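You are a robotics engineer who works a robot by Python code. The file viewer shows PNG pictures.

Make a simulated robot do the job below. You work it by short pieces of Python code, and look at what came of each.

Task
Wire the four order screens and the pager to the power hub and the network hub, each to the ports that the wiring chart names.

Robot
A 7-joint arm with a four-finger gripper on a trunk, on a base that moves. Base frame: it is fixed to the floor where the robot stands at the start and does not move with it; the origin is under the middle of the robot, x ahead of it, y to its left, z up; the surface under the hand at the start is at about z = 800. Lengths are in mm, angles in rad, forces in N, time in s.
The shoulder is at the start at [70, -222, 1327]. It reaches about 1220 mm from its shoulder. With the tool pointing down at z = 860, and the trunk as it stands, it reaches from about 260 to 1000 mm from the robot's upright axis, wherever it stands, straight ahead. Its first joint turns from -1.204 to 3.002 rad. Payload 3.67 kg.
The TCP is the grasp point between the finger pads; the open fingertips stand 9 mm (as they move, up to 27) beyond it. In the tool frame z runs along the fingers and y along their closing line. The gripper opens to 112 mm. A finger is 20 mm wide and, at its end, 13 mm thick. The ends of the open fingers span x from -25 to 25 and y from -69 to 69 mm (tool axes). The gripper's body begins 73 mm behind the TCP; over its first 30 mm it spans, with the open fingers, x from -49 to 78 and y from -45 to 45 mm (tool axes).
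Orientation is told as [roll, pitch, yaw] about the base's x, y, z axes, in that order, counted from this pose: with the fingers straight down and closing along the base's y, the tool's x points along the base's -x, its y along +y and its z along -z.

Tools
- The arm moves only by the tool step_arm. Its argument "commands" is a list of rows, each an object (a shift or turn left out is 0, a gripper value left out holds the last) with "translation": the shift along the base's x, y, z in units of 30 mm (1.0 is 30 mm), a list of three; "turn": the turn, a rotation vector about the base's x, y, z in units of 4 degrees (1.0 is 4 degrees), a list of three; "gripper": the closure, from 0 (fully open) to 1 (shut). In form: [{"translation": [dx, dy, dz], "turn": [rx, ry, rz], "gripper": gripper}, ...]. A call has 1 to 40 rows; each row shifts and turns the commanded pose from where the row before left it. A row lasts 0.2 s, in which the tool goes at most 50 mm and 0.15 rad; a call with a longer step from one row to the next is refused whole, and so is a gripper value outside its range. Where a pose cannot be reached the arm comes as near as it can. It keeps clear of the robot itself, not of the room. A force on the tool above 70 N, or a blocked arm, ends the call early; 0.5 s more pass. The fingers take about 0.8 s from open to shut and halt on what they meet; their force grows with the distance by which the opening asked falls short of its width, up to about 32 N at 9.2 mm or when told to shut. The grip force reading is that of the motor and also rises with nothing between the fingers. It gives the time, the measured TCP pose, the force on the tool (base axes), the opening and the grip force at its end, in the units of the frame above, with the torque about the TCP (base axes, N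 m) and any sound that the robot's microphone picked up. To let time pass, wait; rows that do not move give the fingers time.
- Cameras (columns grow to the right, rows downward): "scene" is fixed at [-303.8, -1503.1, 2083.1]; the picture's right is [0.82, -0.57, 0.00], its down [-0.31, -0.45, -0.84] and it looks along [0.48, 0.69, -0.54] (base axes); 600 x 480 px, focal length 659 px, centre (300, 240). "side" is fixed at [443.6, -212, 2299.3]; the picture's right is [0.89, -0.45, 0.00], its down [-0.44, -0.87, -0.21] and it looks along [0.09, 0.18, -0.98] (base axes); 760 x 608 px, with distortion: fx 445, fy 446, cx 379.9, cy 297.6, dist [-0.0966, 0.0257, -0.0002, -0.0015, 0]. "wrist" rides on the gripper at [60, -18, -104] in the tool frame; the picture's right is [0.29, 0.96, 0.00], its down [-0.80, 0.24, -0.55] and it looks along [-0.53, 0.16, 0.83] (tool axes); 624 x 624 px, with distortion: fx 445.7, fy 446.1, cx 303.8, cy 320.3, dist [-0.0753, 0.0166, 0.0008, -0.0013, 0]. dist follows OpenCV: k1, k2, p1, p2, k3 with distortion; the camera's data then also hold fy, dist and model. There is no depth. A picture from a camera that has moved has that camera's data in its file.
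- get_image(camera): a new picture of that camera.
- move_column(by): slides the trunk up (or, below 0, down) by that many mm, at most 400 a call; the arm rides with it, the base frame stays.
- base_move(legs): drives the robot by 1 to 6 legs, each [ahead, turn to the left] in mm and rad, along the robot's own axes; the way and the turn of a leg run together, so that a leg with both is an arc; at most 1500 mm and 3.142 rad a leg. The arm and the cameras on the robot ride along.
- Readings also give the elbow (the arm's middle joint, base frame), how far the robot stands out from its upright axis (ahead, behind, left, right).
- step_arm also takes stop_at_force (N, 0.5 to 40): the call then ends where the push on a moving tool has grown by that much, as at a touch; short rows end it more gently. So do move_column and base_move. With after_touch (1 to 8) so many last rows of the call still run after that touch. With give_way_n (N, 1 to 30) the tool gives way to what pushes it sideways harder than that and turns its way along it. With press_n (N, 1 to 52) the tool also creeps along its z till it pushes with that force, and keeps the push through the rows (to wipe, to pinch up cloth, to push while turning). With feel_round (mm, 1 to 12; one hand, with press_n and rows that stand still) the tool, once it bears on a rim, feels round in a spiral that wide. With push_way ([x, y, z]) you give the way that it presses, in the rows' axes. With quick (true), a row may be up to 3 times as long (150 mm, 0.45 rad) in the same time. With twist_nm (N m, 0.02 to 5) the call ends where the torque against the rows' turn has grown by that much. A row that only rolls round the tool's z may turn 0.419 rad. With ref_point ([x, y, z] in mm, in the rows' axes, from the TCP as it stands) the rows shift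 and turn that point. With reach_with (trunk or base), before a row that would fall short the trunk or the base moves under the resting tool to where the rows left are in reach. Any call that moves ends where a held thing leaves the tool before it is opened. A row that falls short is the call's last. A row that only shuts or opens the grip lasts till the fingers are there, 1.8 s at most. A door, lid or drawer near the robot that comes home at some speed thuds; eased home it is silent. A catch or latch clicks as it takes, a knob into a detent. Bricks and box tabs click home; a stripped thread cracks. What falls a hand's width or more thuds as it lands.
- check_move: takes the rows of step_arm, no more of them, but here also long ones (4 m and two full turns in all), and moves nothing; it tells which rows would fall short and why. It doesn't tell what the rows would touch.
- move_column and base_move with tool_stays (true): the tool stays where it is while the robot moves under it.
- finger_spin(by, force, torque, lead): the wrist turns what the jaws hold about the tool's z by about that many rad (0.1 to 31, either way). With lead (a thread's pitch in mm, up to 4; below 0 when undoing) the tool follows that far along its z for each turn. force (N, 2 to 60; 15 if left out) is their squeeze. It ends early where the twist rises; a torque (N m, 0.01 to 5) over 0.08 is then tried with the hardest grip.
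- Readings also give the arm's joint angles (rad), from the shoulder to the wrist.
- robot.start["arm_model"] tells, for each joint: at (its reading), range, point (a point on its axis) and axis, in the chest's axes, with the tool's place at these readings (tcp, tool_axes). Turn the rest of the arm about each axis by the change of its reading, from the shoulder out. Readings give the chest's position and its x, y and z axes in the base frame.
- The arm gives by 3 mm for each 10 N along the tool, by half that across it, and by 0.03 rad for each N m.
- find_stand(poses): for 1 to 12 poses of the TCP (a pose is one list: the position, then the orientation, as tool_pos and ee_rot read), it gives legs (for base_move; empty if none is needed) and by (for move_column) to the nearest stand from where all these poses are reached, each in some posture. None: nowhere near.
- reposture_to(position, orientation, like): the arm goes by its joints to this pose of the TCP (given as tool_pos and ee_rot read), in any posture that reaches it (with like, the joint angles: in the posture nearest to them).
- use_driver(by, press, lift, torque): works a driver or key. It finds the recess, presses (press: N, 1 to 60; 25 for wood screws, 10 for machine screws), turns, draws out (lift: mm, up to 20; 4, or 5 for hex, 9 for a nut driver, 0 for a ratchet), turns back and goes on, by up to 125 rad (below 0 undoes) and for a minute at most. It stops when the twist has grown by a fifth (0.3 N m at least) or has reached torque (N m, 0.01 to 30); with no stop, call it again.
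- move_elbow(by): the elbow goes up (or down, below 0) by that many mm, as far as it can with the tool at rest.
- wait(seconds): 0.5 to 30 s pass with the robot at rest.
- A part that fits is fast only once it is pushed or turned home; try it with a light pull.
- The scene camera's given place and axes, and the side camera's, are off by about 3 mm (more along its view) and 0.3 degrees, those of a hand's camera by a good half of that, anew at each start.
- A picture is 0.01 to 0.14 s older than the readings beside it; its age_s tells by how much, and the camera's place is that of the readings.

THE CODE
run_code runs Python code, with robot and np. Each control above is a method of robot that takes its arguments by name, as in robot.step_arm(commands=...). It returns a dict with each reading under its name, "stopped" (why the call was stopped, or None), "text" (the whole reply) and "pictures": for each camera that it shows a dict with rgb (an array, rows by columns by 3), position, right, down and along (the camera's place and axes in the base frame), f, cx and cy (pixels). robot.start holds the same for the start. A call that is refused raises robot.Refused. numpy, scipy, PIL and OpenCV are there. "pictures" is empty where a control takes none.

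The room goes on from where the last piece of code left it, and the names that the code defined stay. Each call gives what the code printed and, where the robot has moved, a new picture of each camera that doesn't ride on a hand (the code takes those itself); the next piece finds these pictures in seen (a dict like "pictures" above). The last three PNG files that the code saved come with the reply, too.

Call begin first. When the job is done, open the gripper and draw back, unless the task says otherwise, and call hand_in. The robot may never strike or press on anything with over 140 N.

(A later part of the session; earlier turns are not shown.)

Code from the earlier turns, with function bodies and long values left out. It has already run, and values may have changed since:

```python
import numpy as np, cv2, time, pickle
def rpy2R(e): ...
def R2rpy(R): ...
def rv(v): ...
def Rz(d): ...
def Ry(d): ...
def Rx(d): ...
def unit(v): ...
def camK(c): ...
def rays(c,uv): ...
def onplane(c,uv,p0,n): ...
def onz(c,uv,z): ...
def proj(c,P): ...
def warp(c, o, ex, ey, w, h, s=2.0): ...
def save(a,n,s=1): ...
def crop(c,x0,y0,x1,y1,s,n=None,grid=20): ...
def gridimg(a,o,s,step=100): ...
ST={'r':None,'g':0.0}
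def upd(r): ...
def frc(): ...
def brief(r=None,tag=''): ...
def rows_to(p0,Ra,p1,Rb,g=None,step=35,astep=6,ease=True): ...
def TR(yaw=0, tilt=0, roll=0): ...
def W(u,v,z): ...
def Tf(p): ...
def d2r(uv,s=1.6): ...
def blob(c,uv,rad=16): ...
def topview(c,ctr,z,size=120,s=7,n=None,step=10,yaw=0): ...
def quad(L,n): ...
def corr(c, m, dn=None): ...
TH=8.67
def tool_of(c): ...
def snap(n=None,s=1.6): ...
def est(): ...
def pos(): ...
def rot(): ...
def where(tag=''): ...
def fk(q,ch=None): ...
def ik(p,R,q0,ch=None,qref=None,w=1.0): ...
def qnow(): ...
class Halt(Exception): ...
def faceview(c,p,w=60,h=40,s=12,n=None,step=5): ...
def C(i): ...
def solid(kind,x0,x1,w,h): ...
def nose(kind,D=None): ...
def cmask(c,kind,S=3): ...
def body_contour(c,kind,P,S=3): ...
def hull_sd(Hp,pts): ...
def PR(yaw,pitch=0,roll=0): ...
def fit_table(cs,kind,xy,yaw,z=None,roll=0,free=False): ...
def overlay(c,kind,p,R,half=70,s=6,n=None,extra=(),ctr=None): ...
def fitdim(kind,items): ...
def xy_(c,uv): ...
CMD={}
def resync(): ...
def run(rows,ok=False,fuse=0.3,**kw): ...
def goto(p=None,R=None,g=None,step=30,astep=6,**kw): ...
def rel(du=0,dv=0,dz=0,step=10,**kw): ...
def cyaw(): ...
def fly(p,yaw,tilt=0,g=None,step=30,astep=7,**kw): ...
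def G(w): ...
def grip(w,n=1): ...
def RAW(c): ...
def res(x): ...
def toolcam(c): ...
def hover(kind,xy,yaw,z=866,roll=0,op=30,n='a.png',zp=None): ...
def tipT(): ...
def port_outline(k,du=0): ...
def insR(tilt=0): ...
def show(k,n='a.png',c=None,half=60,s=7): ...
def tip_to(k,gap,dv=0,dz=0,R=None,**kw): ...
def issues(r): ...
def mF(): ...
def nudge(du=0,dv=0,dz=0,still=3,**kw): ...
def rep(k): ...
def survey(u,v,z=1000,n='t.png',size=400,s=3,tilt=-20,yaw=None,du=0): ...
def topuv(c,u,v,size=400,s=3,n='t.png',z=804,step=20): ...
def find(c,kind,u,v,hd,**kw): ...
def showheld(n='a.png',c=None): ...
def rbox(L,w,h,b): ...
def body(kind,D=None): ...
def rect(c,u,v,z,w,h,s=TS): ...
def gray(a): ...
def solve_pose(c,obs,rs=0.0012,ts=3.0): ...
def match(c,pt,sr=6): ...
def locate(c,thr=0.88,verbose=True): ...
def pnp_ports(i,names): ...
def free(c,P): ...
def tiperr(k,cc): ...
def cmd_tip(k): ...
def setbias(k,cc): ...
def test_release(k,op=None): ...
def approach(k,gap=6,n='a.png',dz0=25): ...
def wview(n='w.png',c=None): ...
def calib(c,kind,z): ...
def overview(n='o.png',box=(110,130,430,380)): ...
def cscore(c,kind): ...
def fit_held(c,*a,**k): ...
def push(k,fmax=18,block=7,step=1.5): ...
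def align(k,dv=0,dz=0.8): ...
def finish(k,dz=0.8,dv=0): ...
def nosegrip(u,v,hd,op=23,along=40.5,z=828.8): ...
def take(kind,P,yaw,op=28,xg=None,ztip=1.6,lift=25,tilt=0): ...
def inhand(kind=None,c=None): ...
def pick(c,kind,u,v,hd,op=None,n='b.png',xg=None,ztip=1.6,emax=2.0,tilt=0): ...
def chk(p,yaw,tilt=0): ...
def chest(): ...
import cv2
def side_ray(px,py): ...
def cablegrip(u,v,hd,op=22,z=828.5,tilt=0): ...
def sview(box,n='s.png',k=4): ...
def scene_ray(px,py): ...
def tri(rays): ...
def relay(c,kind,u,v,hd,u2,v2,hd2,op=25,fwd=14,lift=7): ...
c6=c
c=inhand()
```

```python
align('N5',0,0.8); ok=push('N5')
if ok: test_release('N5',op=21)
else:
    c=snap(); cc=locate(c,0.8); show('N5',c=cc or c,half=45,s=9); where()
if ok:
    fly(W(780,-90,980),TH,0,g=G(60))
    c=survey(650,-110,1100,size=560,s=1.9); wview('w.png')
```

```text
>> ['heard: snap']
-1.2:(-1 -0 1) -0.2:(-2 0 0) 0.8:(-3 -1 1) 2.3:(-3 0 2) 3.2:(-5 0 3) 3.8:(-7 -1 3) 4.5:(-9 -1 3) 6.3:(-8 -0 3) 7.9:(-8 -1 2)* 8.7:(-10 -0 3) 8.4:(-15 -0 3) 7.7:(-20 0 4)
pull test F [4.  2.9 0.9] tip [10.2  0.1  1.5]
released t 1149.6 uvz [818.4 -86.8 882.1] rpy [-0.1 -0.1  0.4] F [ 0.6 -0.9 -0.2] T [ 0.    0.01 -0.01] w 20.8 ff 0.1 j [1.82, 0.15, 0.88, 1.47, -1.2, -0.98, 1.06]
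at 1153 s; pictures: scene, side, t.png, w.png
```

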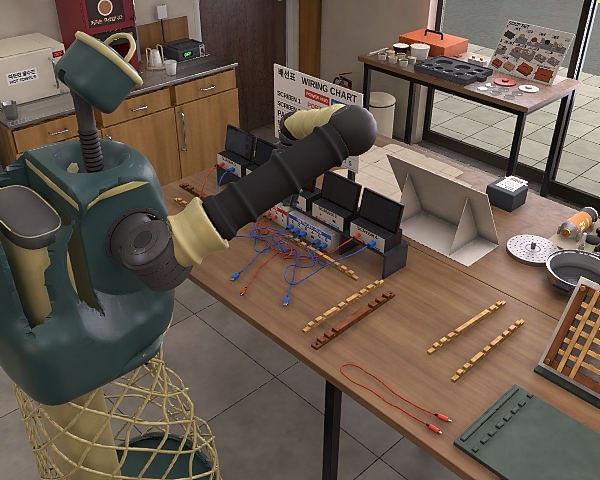

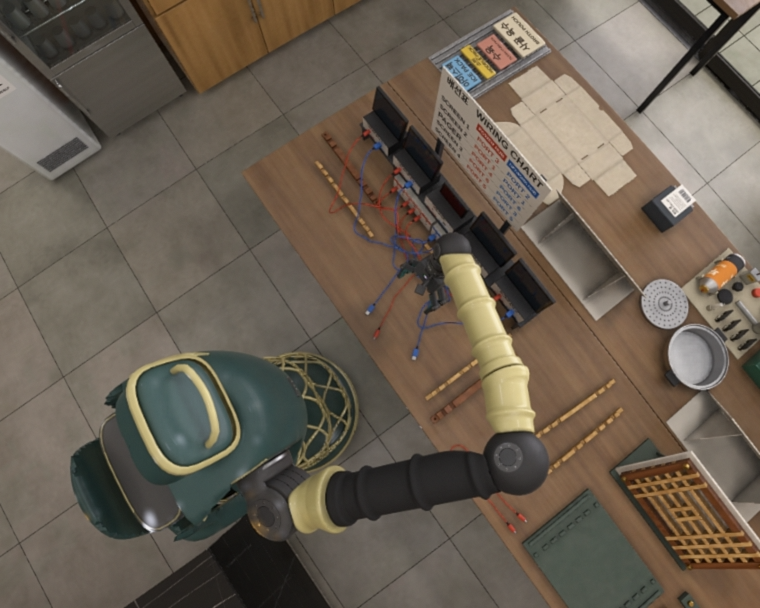

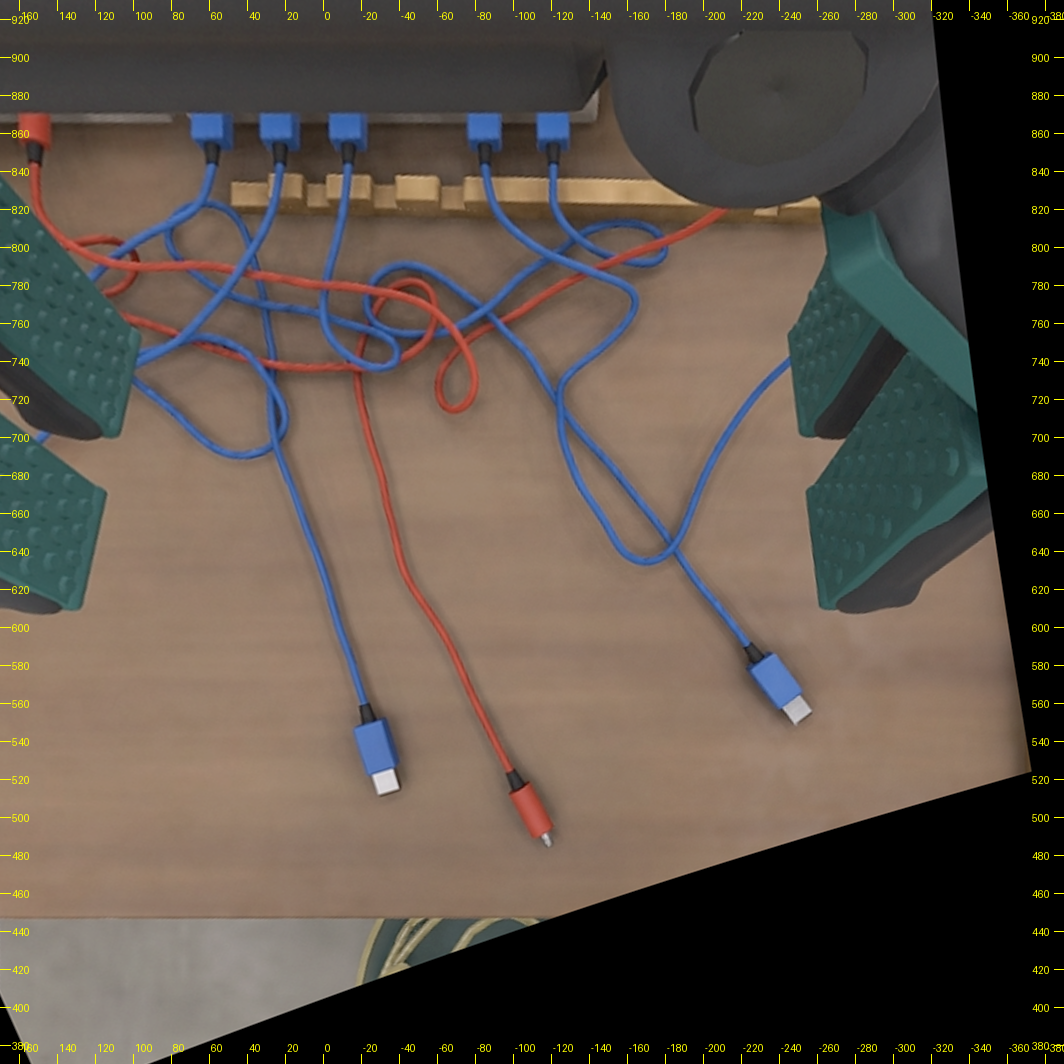

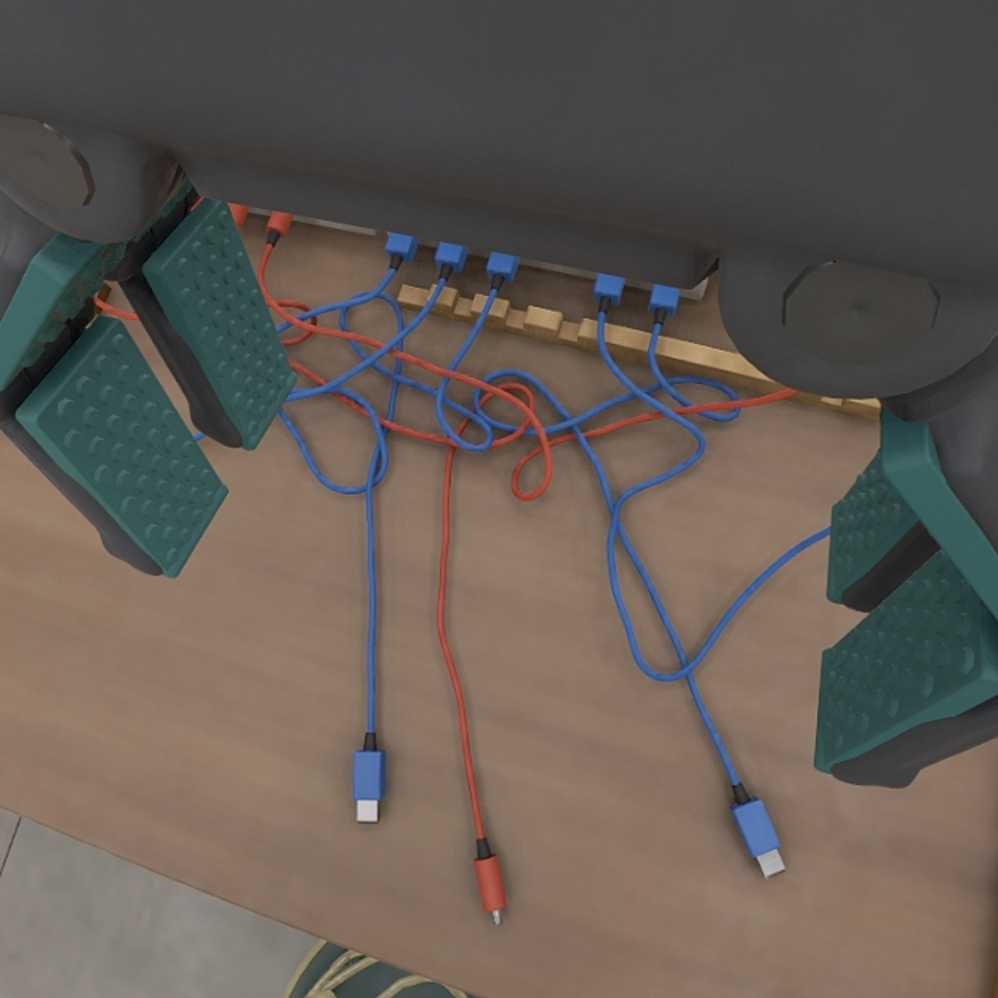

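```python
c7=c
fly(W(570,-40,1000),TH+120,0,g=G(60))
pick(c7,'b',537,-27,198,op=26); where()
fly(W(600,-10,920),TH+170,0,step=15)
fly(W(660,-30,980),TH+100,0,step=15)
fly(W(720,-90,990),TH+30,0,step=12); where()
overview('o.png',(200,160,380,340))
fly(W(800,-136,970),TH,0,step=10); where()
c=inhand(); showheld('b.png',c); wview('w.png')
```

```text
found uv [537.9 -28.3 805.5] heading 197.1 rms 0.34
plug [535.22  52.15 805.5 ] yaw 205.8 rms 0.68
shut t 1165.9 uvz [559.5 -23.6 829.2] rpy [   0.     0.1 -162.8] F [0.  0.1 0.3] T [-0.03  0.02 -0.04] w 15.7 ff 31.6 j [1.65, 0.19, 1.05, 1.98, -1.71, -1.08, -1.69] 
held [-21.92   0.49  23.73] yaw,rms [-1.56  1.06] | free pitch -0.8 rms 1.05
 t 1167.5 uvz [558.2 -22.  854.9] rpy [   0.     0.1 -162.8] F [ 0.6 -1.3 -0.4] T [ 0.01 -0.02 -0.04] w 15.7 ff 31.9 j [1.68, 0.2, 1.07, 2.0, -1.68, -1.09, -1.7] 
 t 1175.6 uvz [719.5 -90.4 988.5] rpy [ 0.4 -0.  29.8] F [ 0.  -0.4 -0.6] T [ 0.03 -0.   -0.02] w 15.7 ff 31.6 j [1.89, 0.32, 1.08, 1.78, -1.33, -1.14, 0.77] 
 t 1178.4 uvz [ 799.8 -137.2  969.4] rpy [-0.   0.1  0. ] F [ 0.3 -0.  -0.5] T [0.03 0.03 0.  ] w 16.3 ff 32.0 j [1.86, 0.32, 1.03, 1.61, -1.28, -1.13, 1.09] 
held [-21.88   0.85  23.73] yaw,rms [-0.45  0.98] | free pitch 0.8 rms 0.99
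at 1178 s; pictures: scene, side, o.png, b.png, w.png
```

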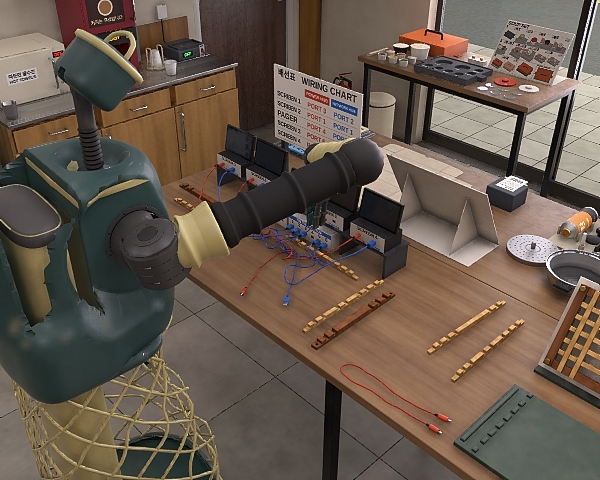

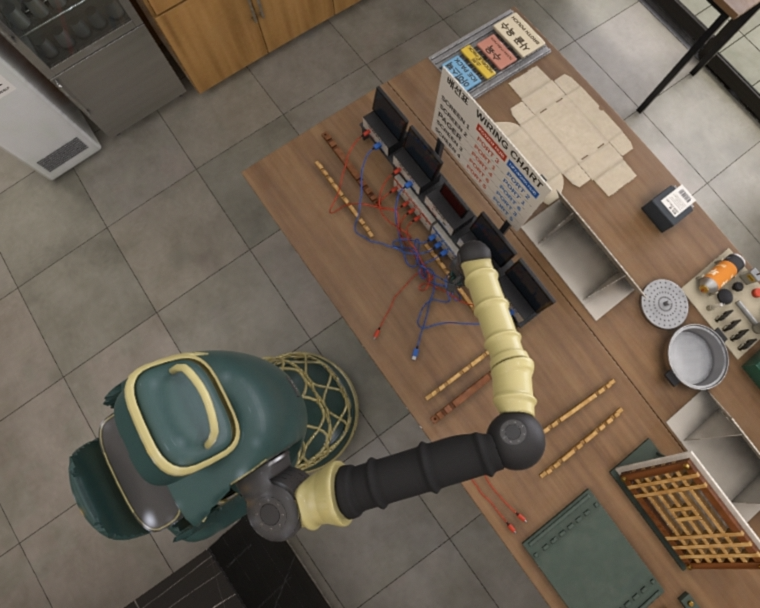

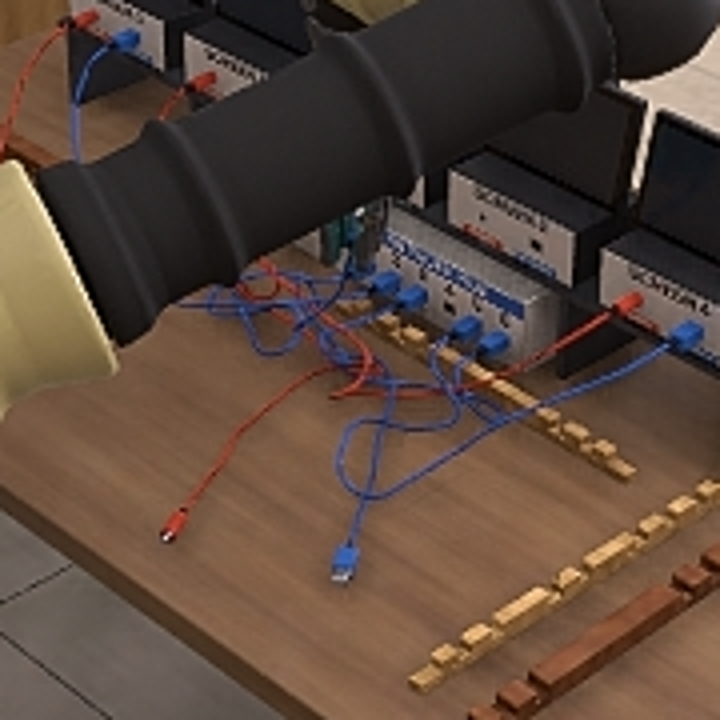

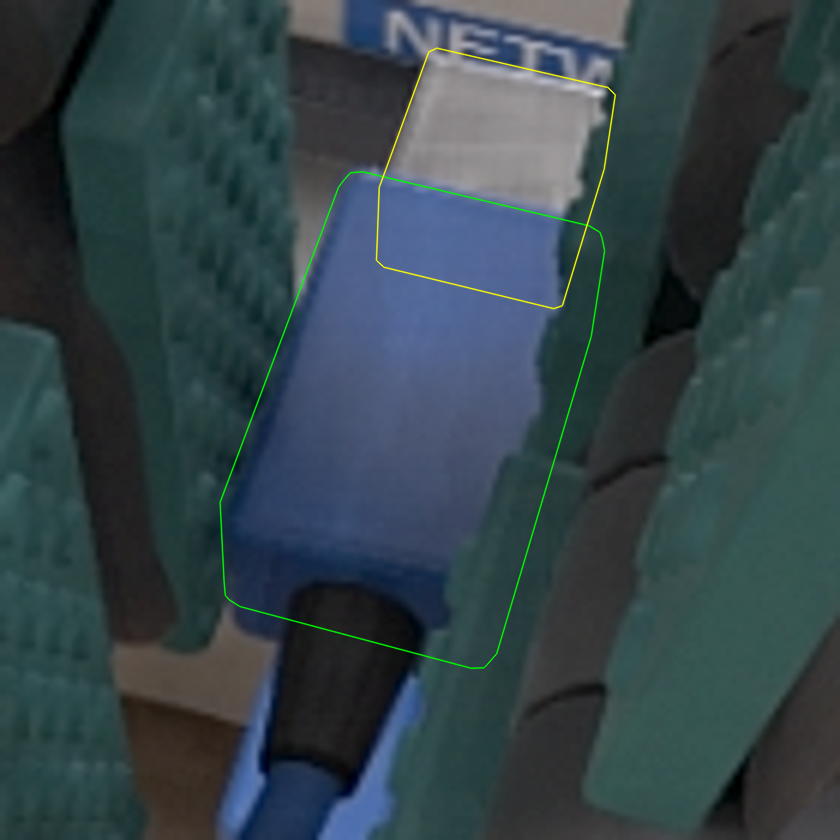

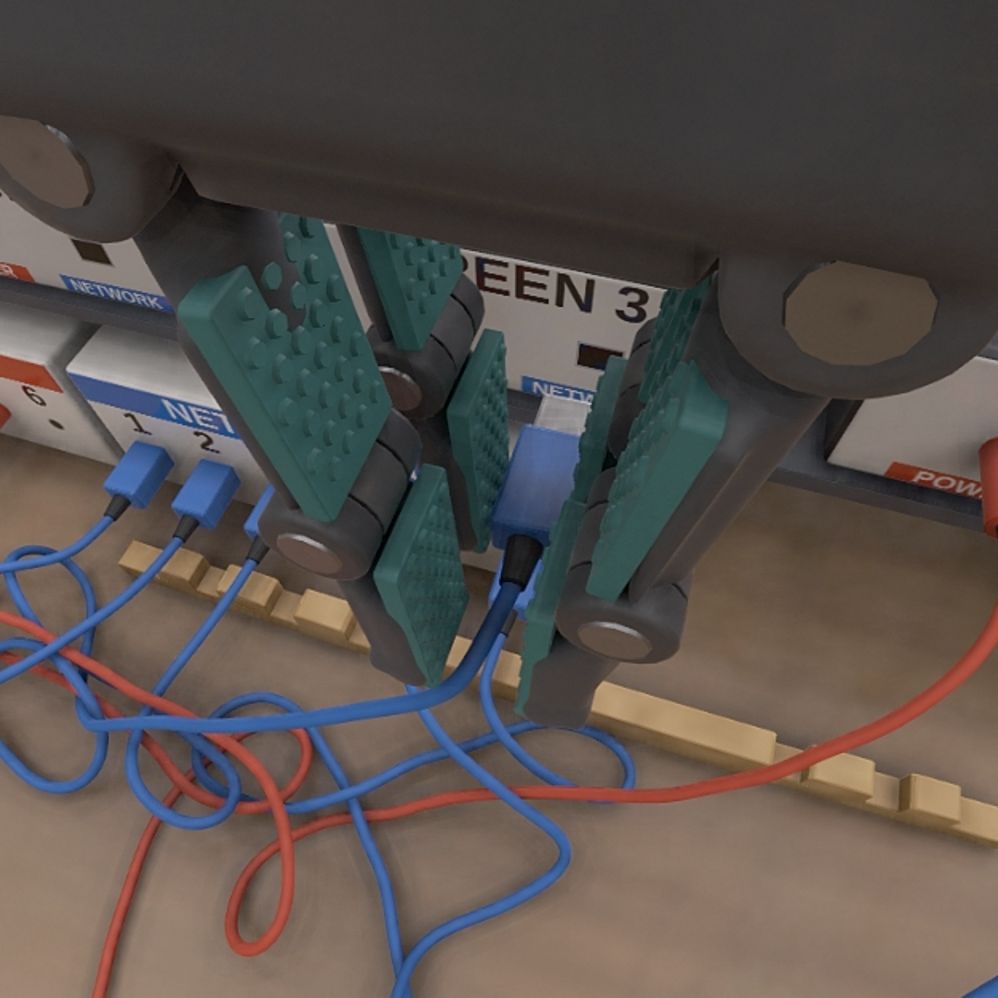

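```python
cc=approach('S3n',dz0=6)
```

```text
t 1181.3 uvz [ 838.1 -136.3  942.8] rpy [-0.   0.1  0.1] F [-0.7  0.2 -0.9] T [-0.02  0.02 -0.01] w 16.3 ff 31.4 j [1.79, 0.29, 1.04, 1.48, -1.29, -1.14, 1.02] 
located by ['N1d', 'N1u', 'N2d', 'N2t', 'N2u', 'N3d', 'N3t', 'N3u', 'PGnl0', 'S3nt0', 'S3nt1', 'S4pl3'] shift [ 0.65 -0.3   0.61] sd [0.26 0.19 0.19] res [0.2 0.  0.1 0.1 0.1 0.2 0.1 0.1 0.2 0.2 0.3 0.5]
tip-port (u,v,z) [-5.7   0.21  0.32] cmd [-6.04  0.22 -0.12]
at 1181 s; pictures: scene, side, a.png
```

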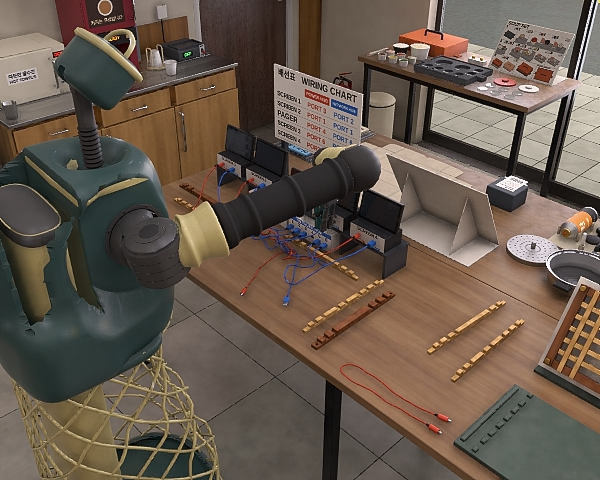

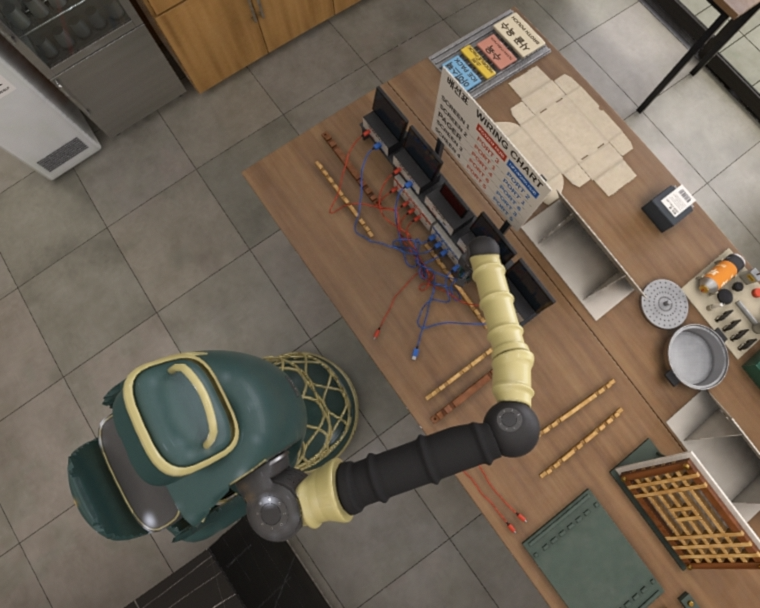

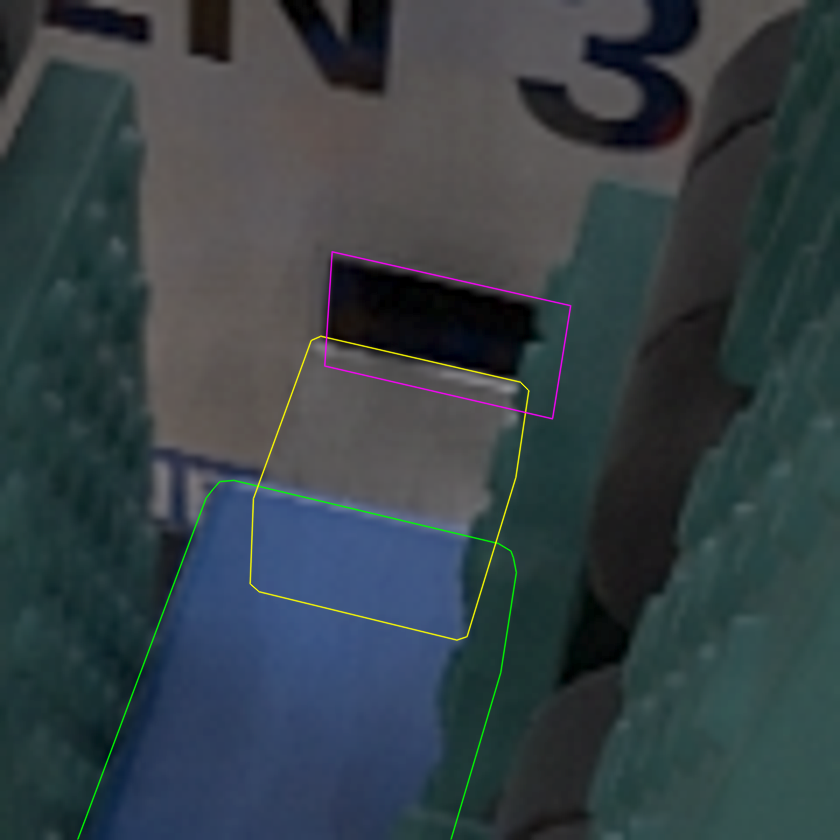

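```python
finish('S3n',dz=0.5)
fly(W(770,-140,1010),TH,5,g=G(60))
c=survey(650,-30,1100,size=560,s=1.9,n='t0.png')
fly(W(520,-570,1000),TH,0,g=G(90))
fly(W(500,-560,920),TH,0,g=G(90))
c=snap(); topuv(c,510,-590,200,5,'t.png'); where(); print(chest(),ST['r']['elbow'])
```

```text
>> ['heard: snap']
-1.1:(-0 0 -0) 0.1:(-1 0 1) 1.1:(-2 1 0) 1.9:(-4 1 1) 3.6:(-4 1 1) 4.3:(-6 -1 1) 5.0:(-8 -0 1) 6.1:(-9 -1 3) 7.7:(-9 -1 4) 9.3:(-8 0 3) 10.8:(-8 -1 3)* 11.3:(-11 -0 1) 11.0:(-16 -0 1) 10.6:(-21 -1 2)
pull test F [ 2.9  2.  -2.2] tip [10.6  0.3  1.1]
released t 1198.5 uvz [ 838.2 -136.4  974.6] rpy [ 0.1 -0.4 -0.1] F [-0.3 -0.1  0.1] T [-0.04 -0.   -0.05] w 21.9 ff 0.0 j [1.84, 0.3, 1.05, 1.5, -1.27, -1.16, 1.02] 
 t 1208.1 uvz [ 502.2 -559.9  919.7] rpy [-0.2 -0.2  0.2] F [-0.8 -0.9  0.1] T [ 0.02 -0.   -0.01] w 89.6 ff 0.2 j [2.08, 1.43, 0.75, 2.3, -1.74, -1.29, 0.8] 
[47.2, -115.7, 1257.4] [[0.9953, 0.0965, -0.0003], [-0.0965, 0.9953, 0.0006], [0.0004, -0.0006, 1.0]] base [46.5, -114.3, 0.095] [286.1, -829.4, 1281.1]
at 1208 s; pictures: scene, side, t0.png, t.png
```

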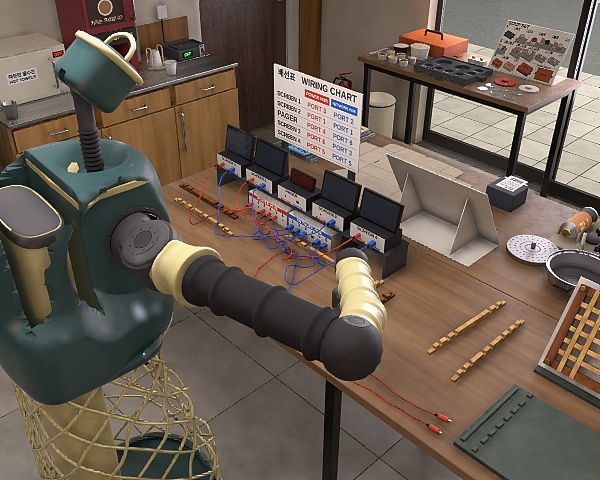

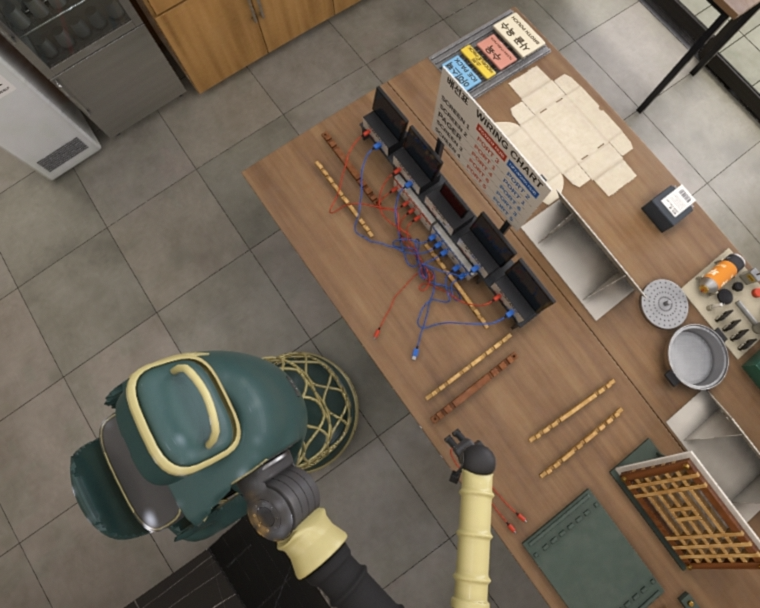

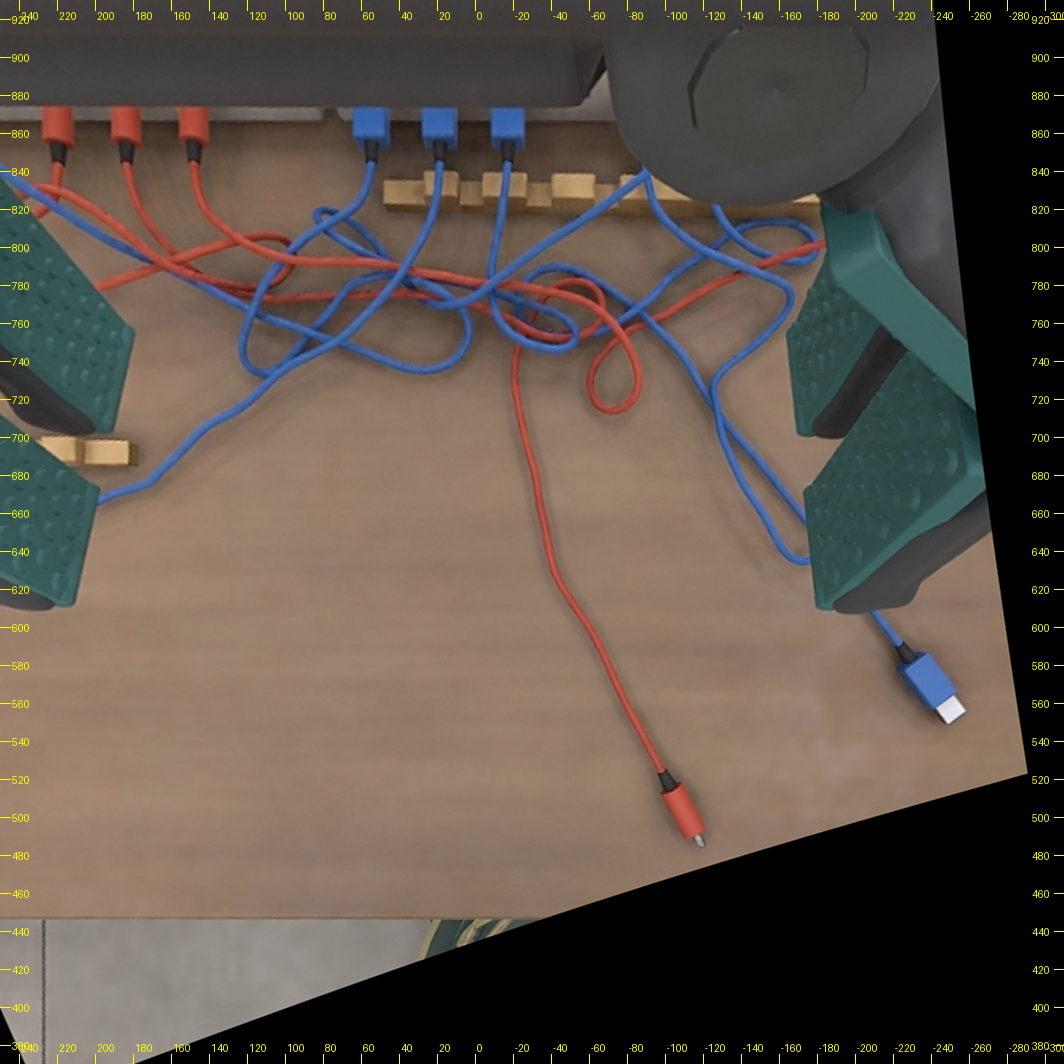

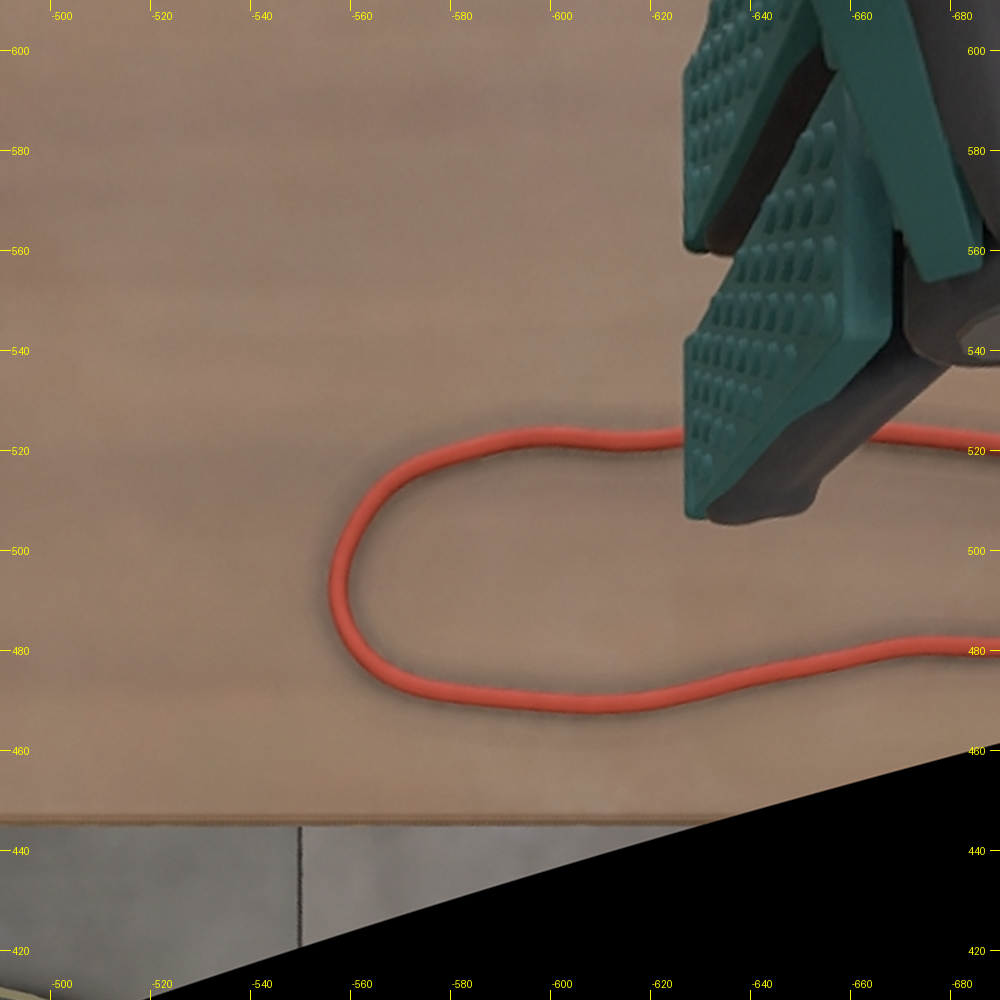

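```python
fly(W(519.5,-592,900),TH+98,0,g=G(40))
fly(W(519.5,-592,845),TH+98,0,g=G(20),step=15)
goto(W(519.5,-592,832),step=5,stop_at_force=4)
r=run(rows_to(CMD['p'],CMD['R'],W(519.5,-592,824),CMD['R'],step=1.0,ease=False),stop_at_force=2.5,ok=True); where('touch')
wview('w0.png')
run([{'gripper':G(8)},{'gripper':1.0},{}],fuse=0); where('shut')
rel(8,0,25,fuse=.3); where('up')
wview('w.png')
```

```text
>> ["stopped in row 6: the force on the tool changed by as much as was asked; the commanded pose now lies on the row's line, as far along as the tool got"]
touch t 1216.3 uvz [ 518.8 -591.5  827.2] rpy [ 0.2 -0.  98. ] F [-1.5 -0.5  2. ] T [-0.04  0.01 -0.03] w 19.6 ff 0.1 j [2.01, 1.35, 0.61, 2.16, -1.8, -1.08, -0.95] 
shut t 1217.2 uvz [ 518.7 -592.   828.1] rpy [ 0.1 -0.2 98.1] F [ 1.  -0.2  1.4] T [-0.01 -0.03  0.  ] w 3.1 ff 32.5 j [2.02, 1.35, 0.61, 2.16, -1.8, -1.08, -0.95] 
up t 1218.6 uvz [ 526.7 -591.9  852.1] rpy [ 0.1 -0.2 98.1] F [-0.2 -0.3  1.1] T [-0.02  0.   -0.01] w 3.1 ff 32.1 j [2.06, 1.36, 0.62, 2.17, -1.76, -1.13, -0.97]
at 1219 s; pictures: scene, side, w0.png, w.png
```

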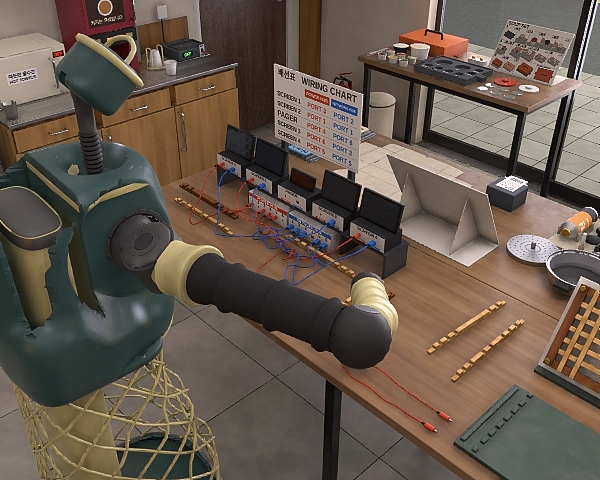

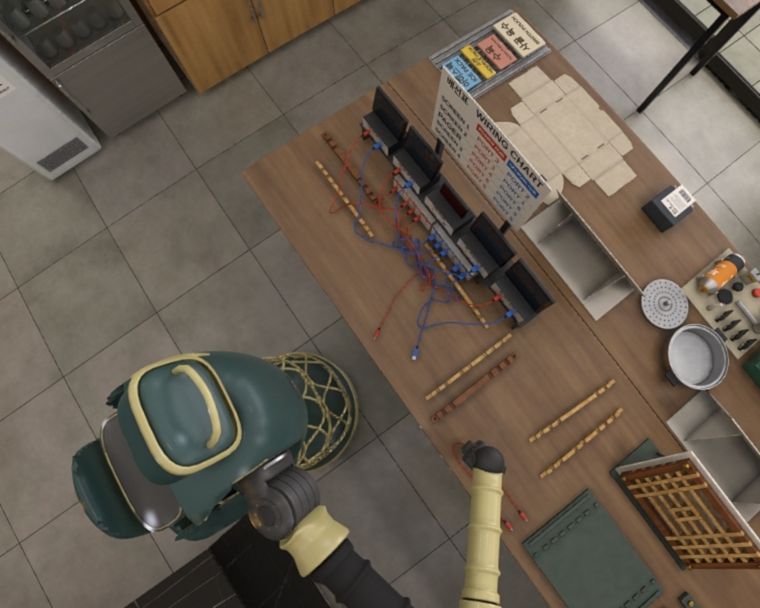

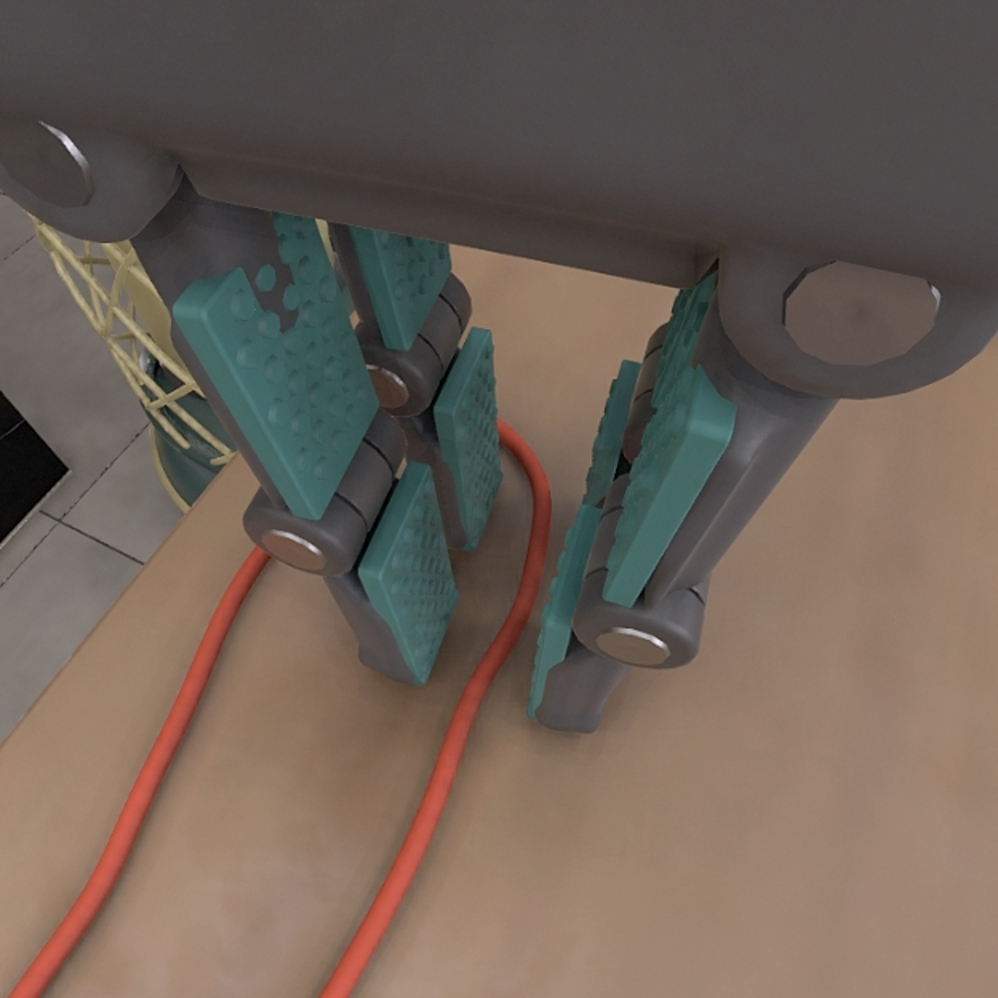

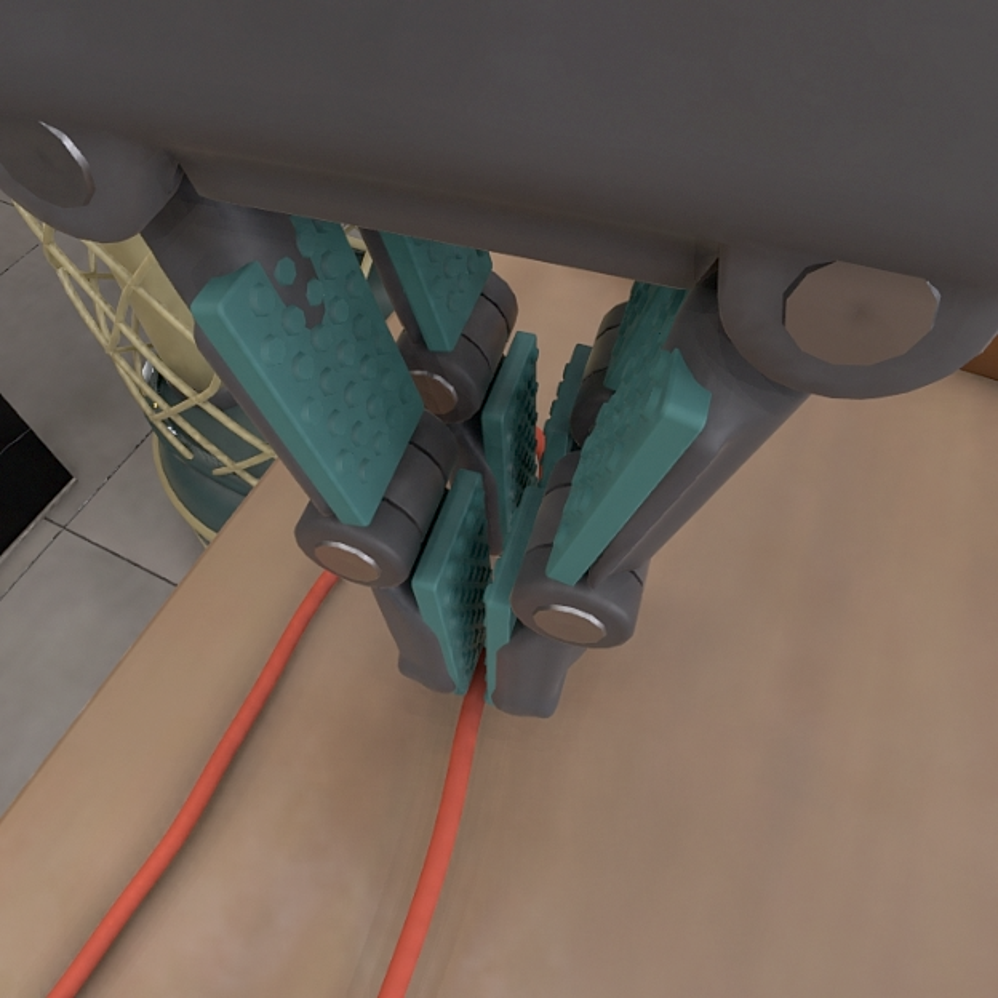

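```python
fly(W(570,-595,940),TH+90,0,step=12); where()
fly(W(590,-620,1060),TH+70,0,step=12); where()
sview((420,380,620,590),'s0.png')
fly(W(585,-650,1180),TH+35,0,step=12); where()
fly(W(580,-640,1290),TH,0,step=12); where()
upd(robot.wait(seconds=1.5))
wview('w.png'); sview((420,380,620,590))
```

```text
t 1221.8 uvz [ 570.  -595.5  939.8] rpy [ 0.  -0.1 90.2] F [ 0.2 -0.4 -1. ] T [ 0.03 -0.02  0.  ] w 3.1 ff 32.1 j [2.17, 1.34, 0.7, 2.13, -1.61, -1.26, -0.89] 
 t 1224.8 uvz [ 589.6 -620.4 1060.3] rpy [-0.2 -0.3 70.3] F [ 0.5 -0.4  0.9] T [0.01 0.03 0.  ] w 3.1 ff 31.8 j [2.36, 1.36, 0.76, 2.08, -1.46, -1.47, -0.64] 
 t 1228.2 uvz [ 584.1 -649.2 1179.9] rpy [ 0.1 -0.1 34.9] F [-0.9 -0.5 -0.1] T [-0.01  0.01  0.  ] w 3.1 ff 31.5 j [2.5, 1.38, 0.85, 2.0, -1.34, -1.68, -0.09] 
 t 1231.1 uvz [ 579.9 -641.3 1290.8] rpy [0.1 0.2 0.1] F [-1.  -0.4 -0.7] T [-0.01  0.   -0.01] w 3.1 ff 31.9 j [2.6, 1.3, 0.92, 1.93, -1.22, -1.82, 0.53]
at 1234 s; pictures: scene, side, s0.png, w.png, s.png
```

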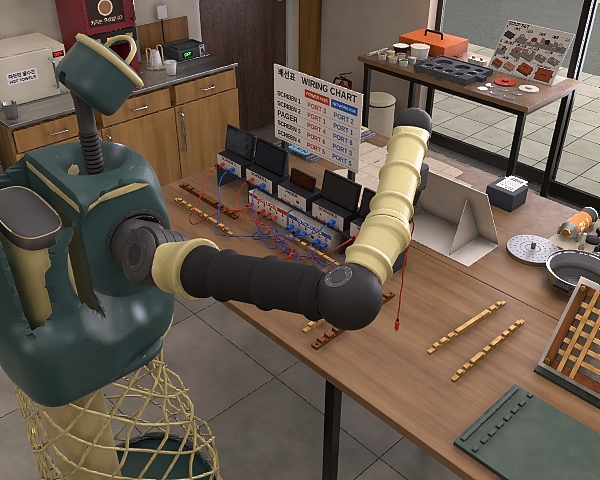

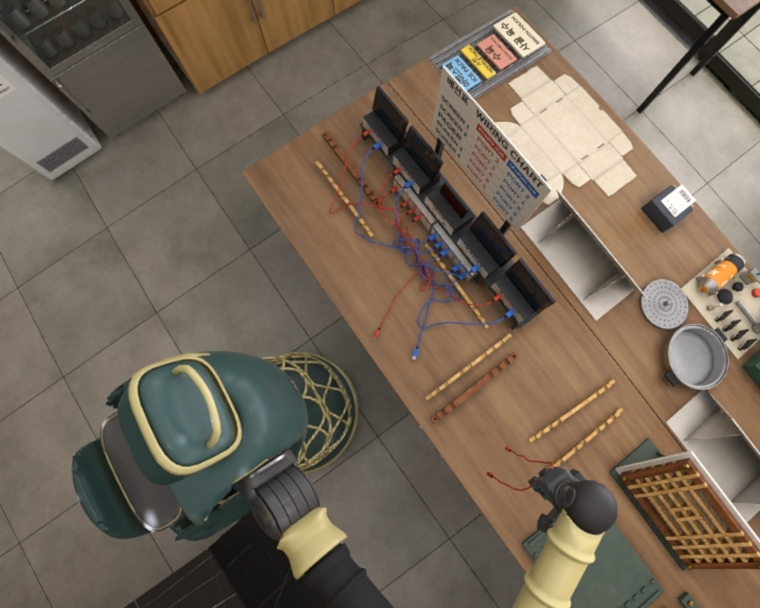

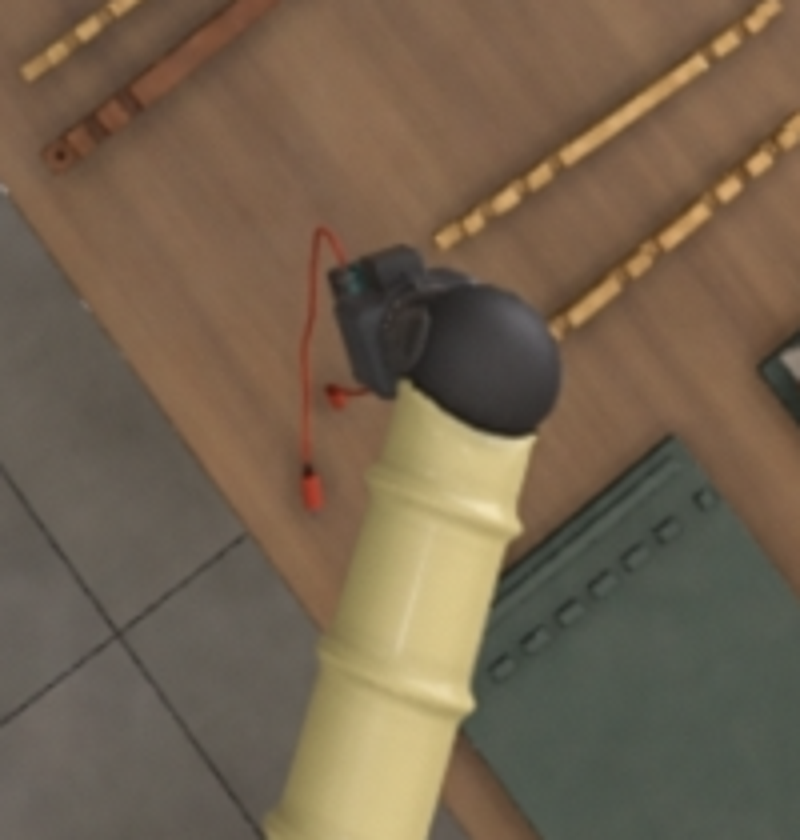

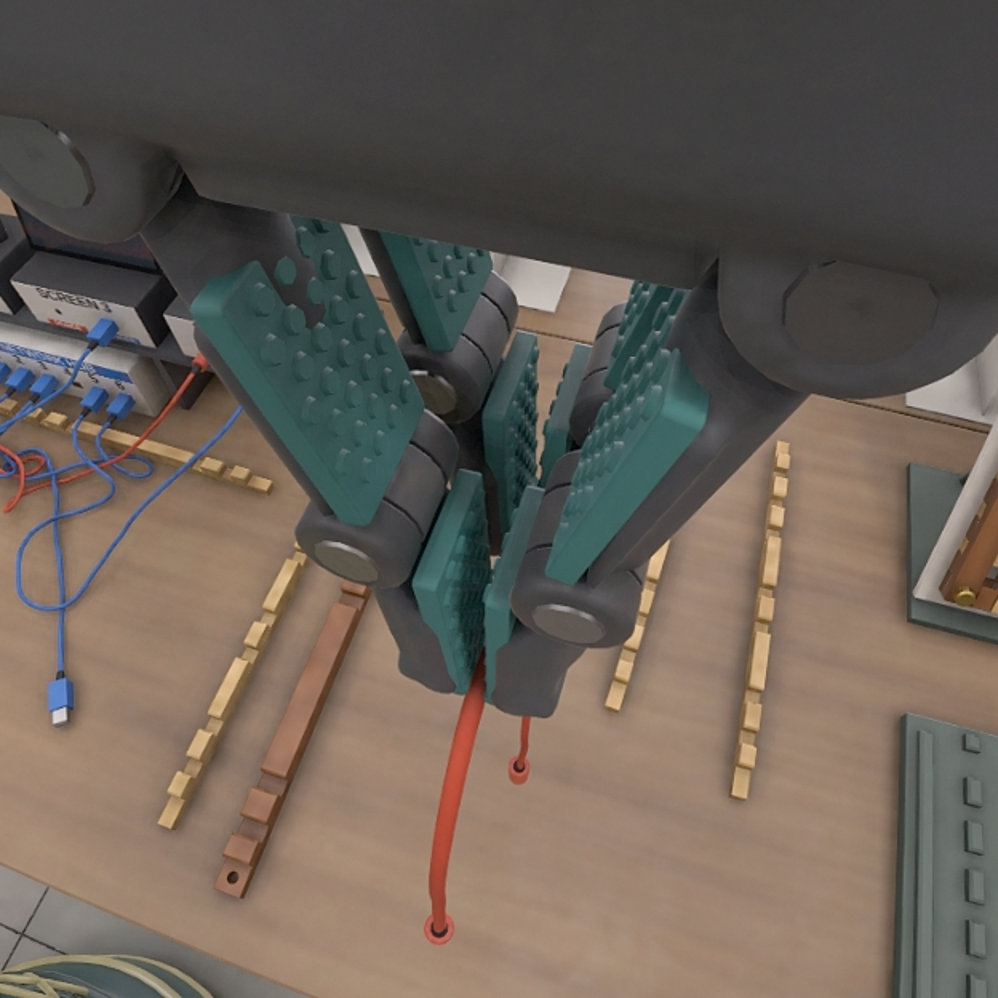

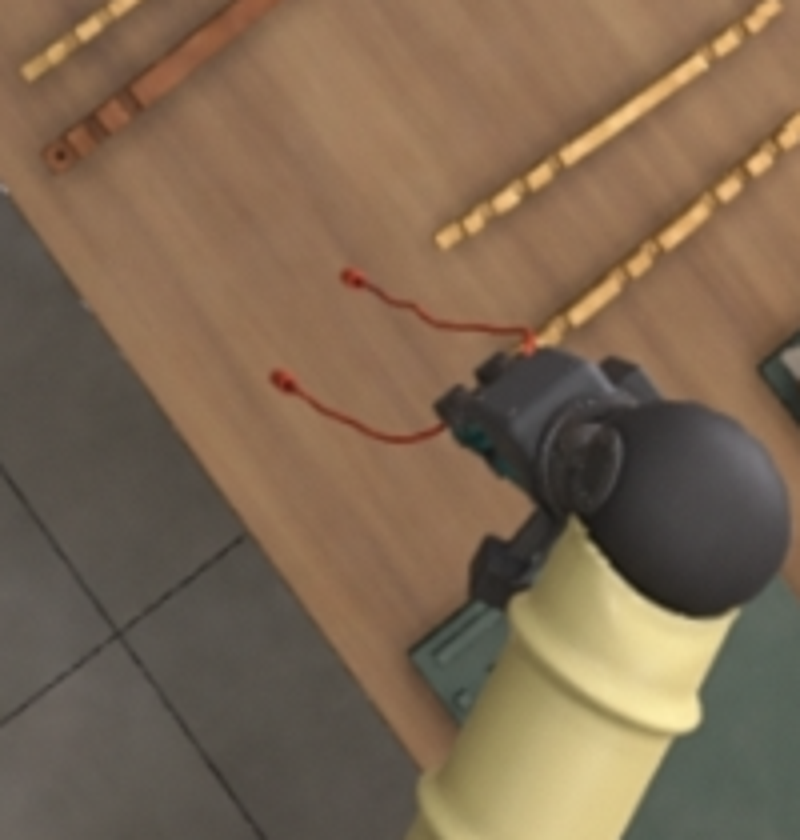

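```python
s=seen['side']
wc=robot.get_image(camera='wrist')['pictures']['wrist']
def wrist_ray(px,py,w=wc):
    K=np.array([[445.7,0,303.8],[0,446.1,320.3],[0,0,1]]); d=np.array([-0.0753,0.0166,0.0008,-0.0013,0])
    x,y=cv2.undistortPoints(np.array([[[px,py]]],float),K,d)[0,0]
    return np.array(w['position']),x*np.array(w['right'])+y*np.array(w['down'])+np.array(w['along'])
Lp=Tf(tri([scene_ray(397,325),side_ray(508,449.3),wrist_ray(518.5/1.6,772/1.6)])); Sp=Tf(tri([side_ray(490.5,475),wrist_ray(439/1.6,930/1.6)]))
print(Lp-Tf(pos()),Sp-Tf(pos()))
fly(W(580,-300,1295),TH,0,step=18)
fly(W(580,20,1295),TH,0,step=18); where()
r=upd(robot.base_move(legs=[[0,0.30]],tool_stays=True)); resync(); print(r['stopped'],chest(),r['elbow']); where()
```

```text
[  22.18   17.04 -162.43] [-66.31  39.55  79.36]
 t 1245.9 uvz [ 579.7   21.3 1297.2] rpy [-0.   0.   0.1] F [ 0.5  0.4 -0.2] T [ 0.03 -0.02 -0.03] w 3.1 ff 32.0 j [2.4, 0.18, 1.23, 1.83, -0.78, -1.29, 1.32] 
None [48.0, -116.0, 1252.1] [[0.9217, 0.3879, -0.0002], [-0.3879, 0.9217, 0.0002], [0.0002, -0.0001, 1.0]] base [44.4, -120.2, 0.397] [558.4, -359.9, 1626.4]
 t 1249.7 uvz [ 578.5   21.  1296.5] rpy [0.1 0.  0.1] F [-0.4 -0.  -0.5] T [-0.05  0.01 -0.02] w 3.1 ff 31.6 j [2.49, 0.46, 1.07, 1.99, -0.82, -1.3, 1.45]
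at 1250 s; pictures: scene, side
```

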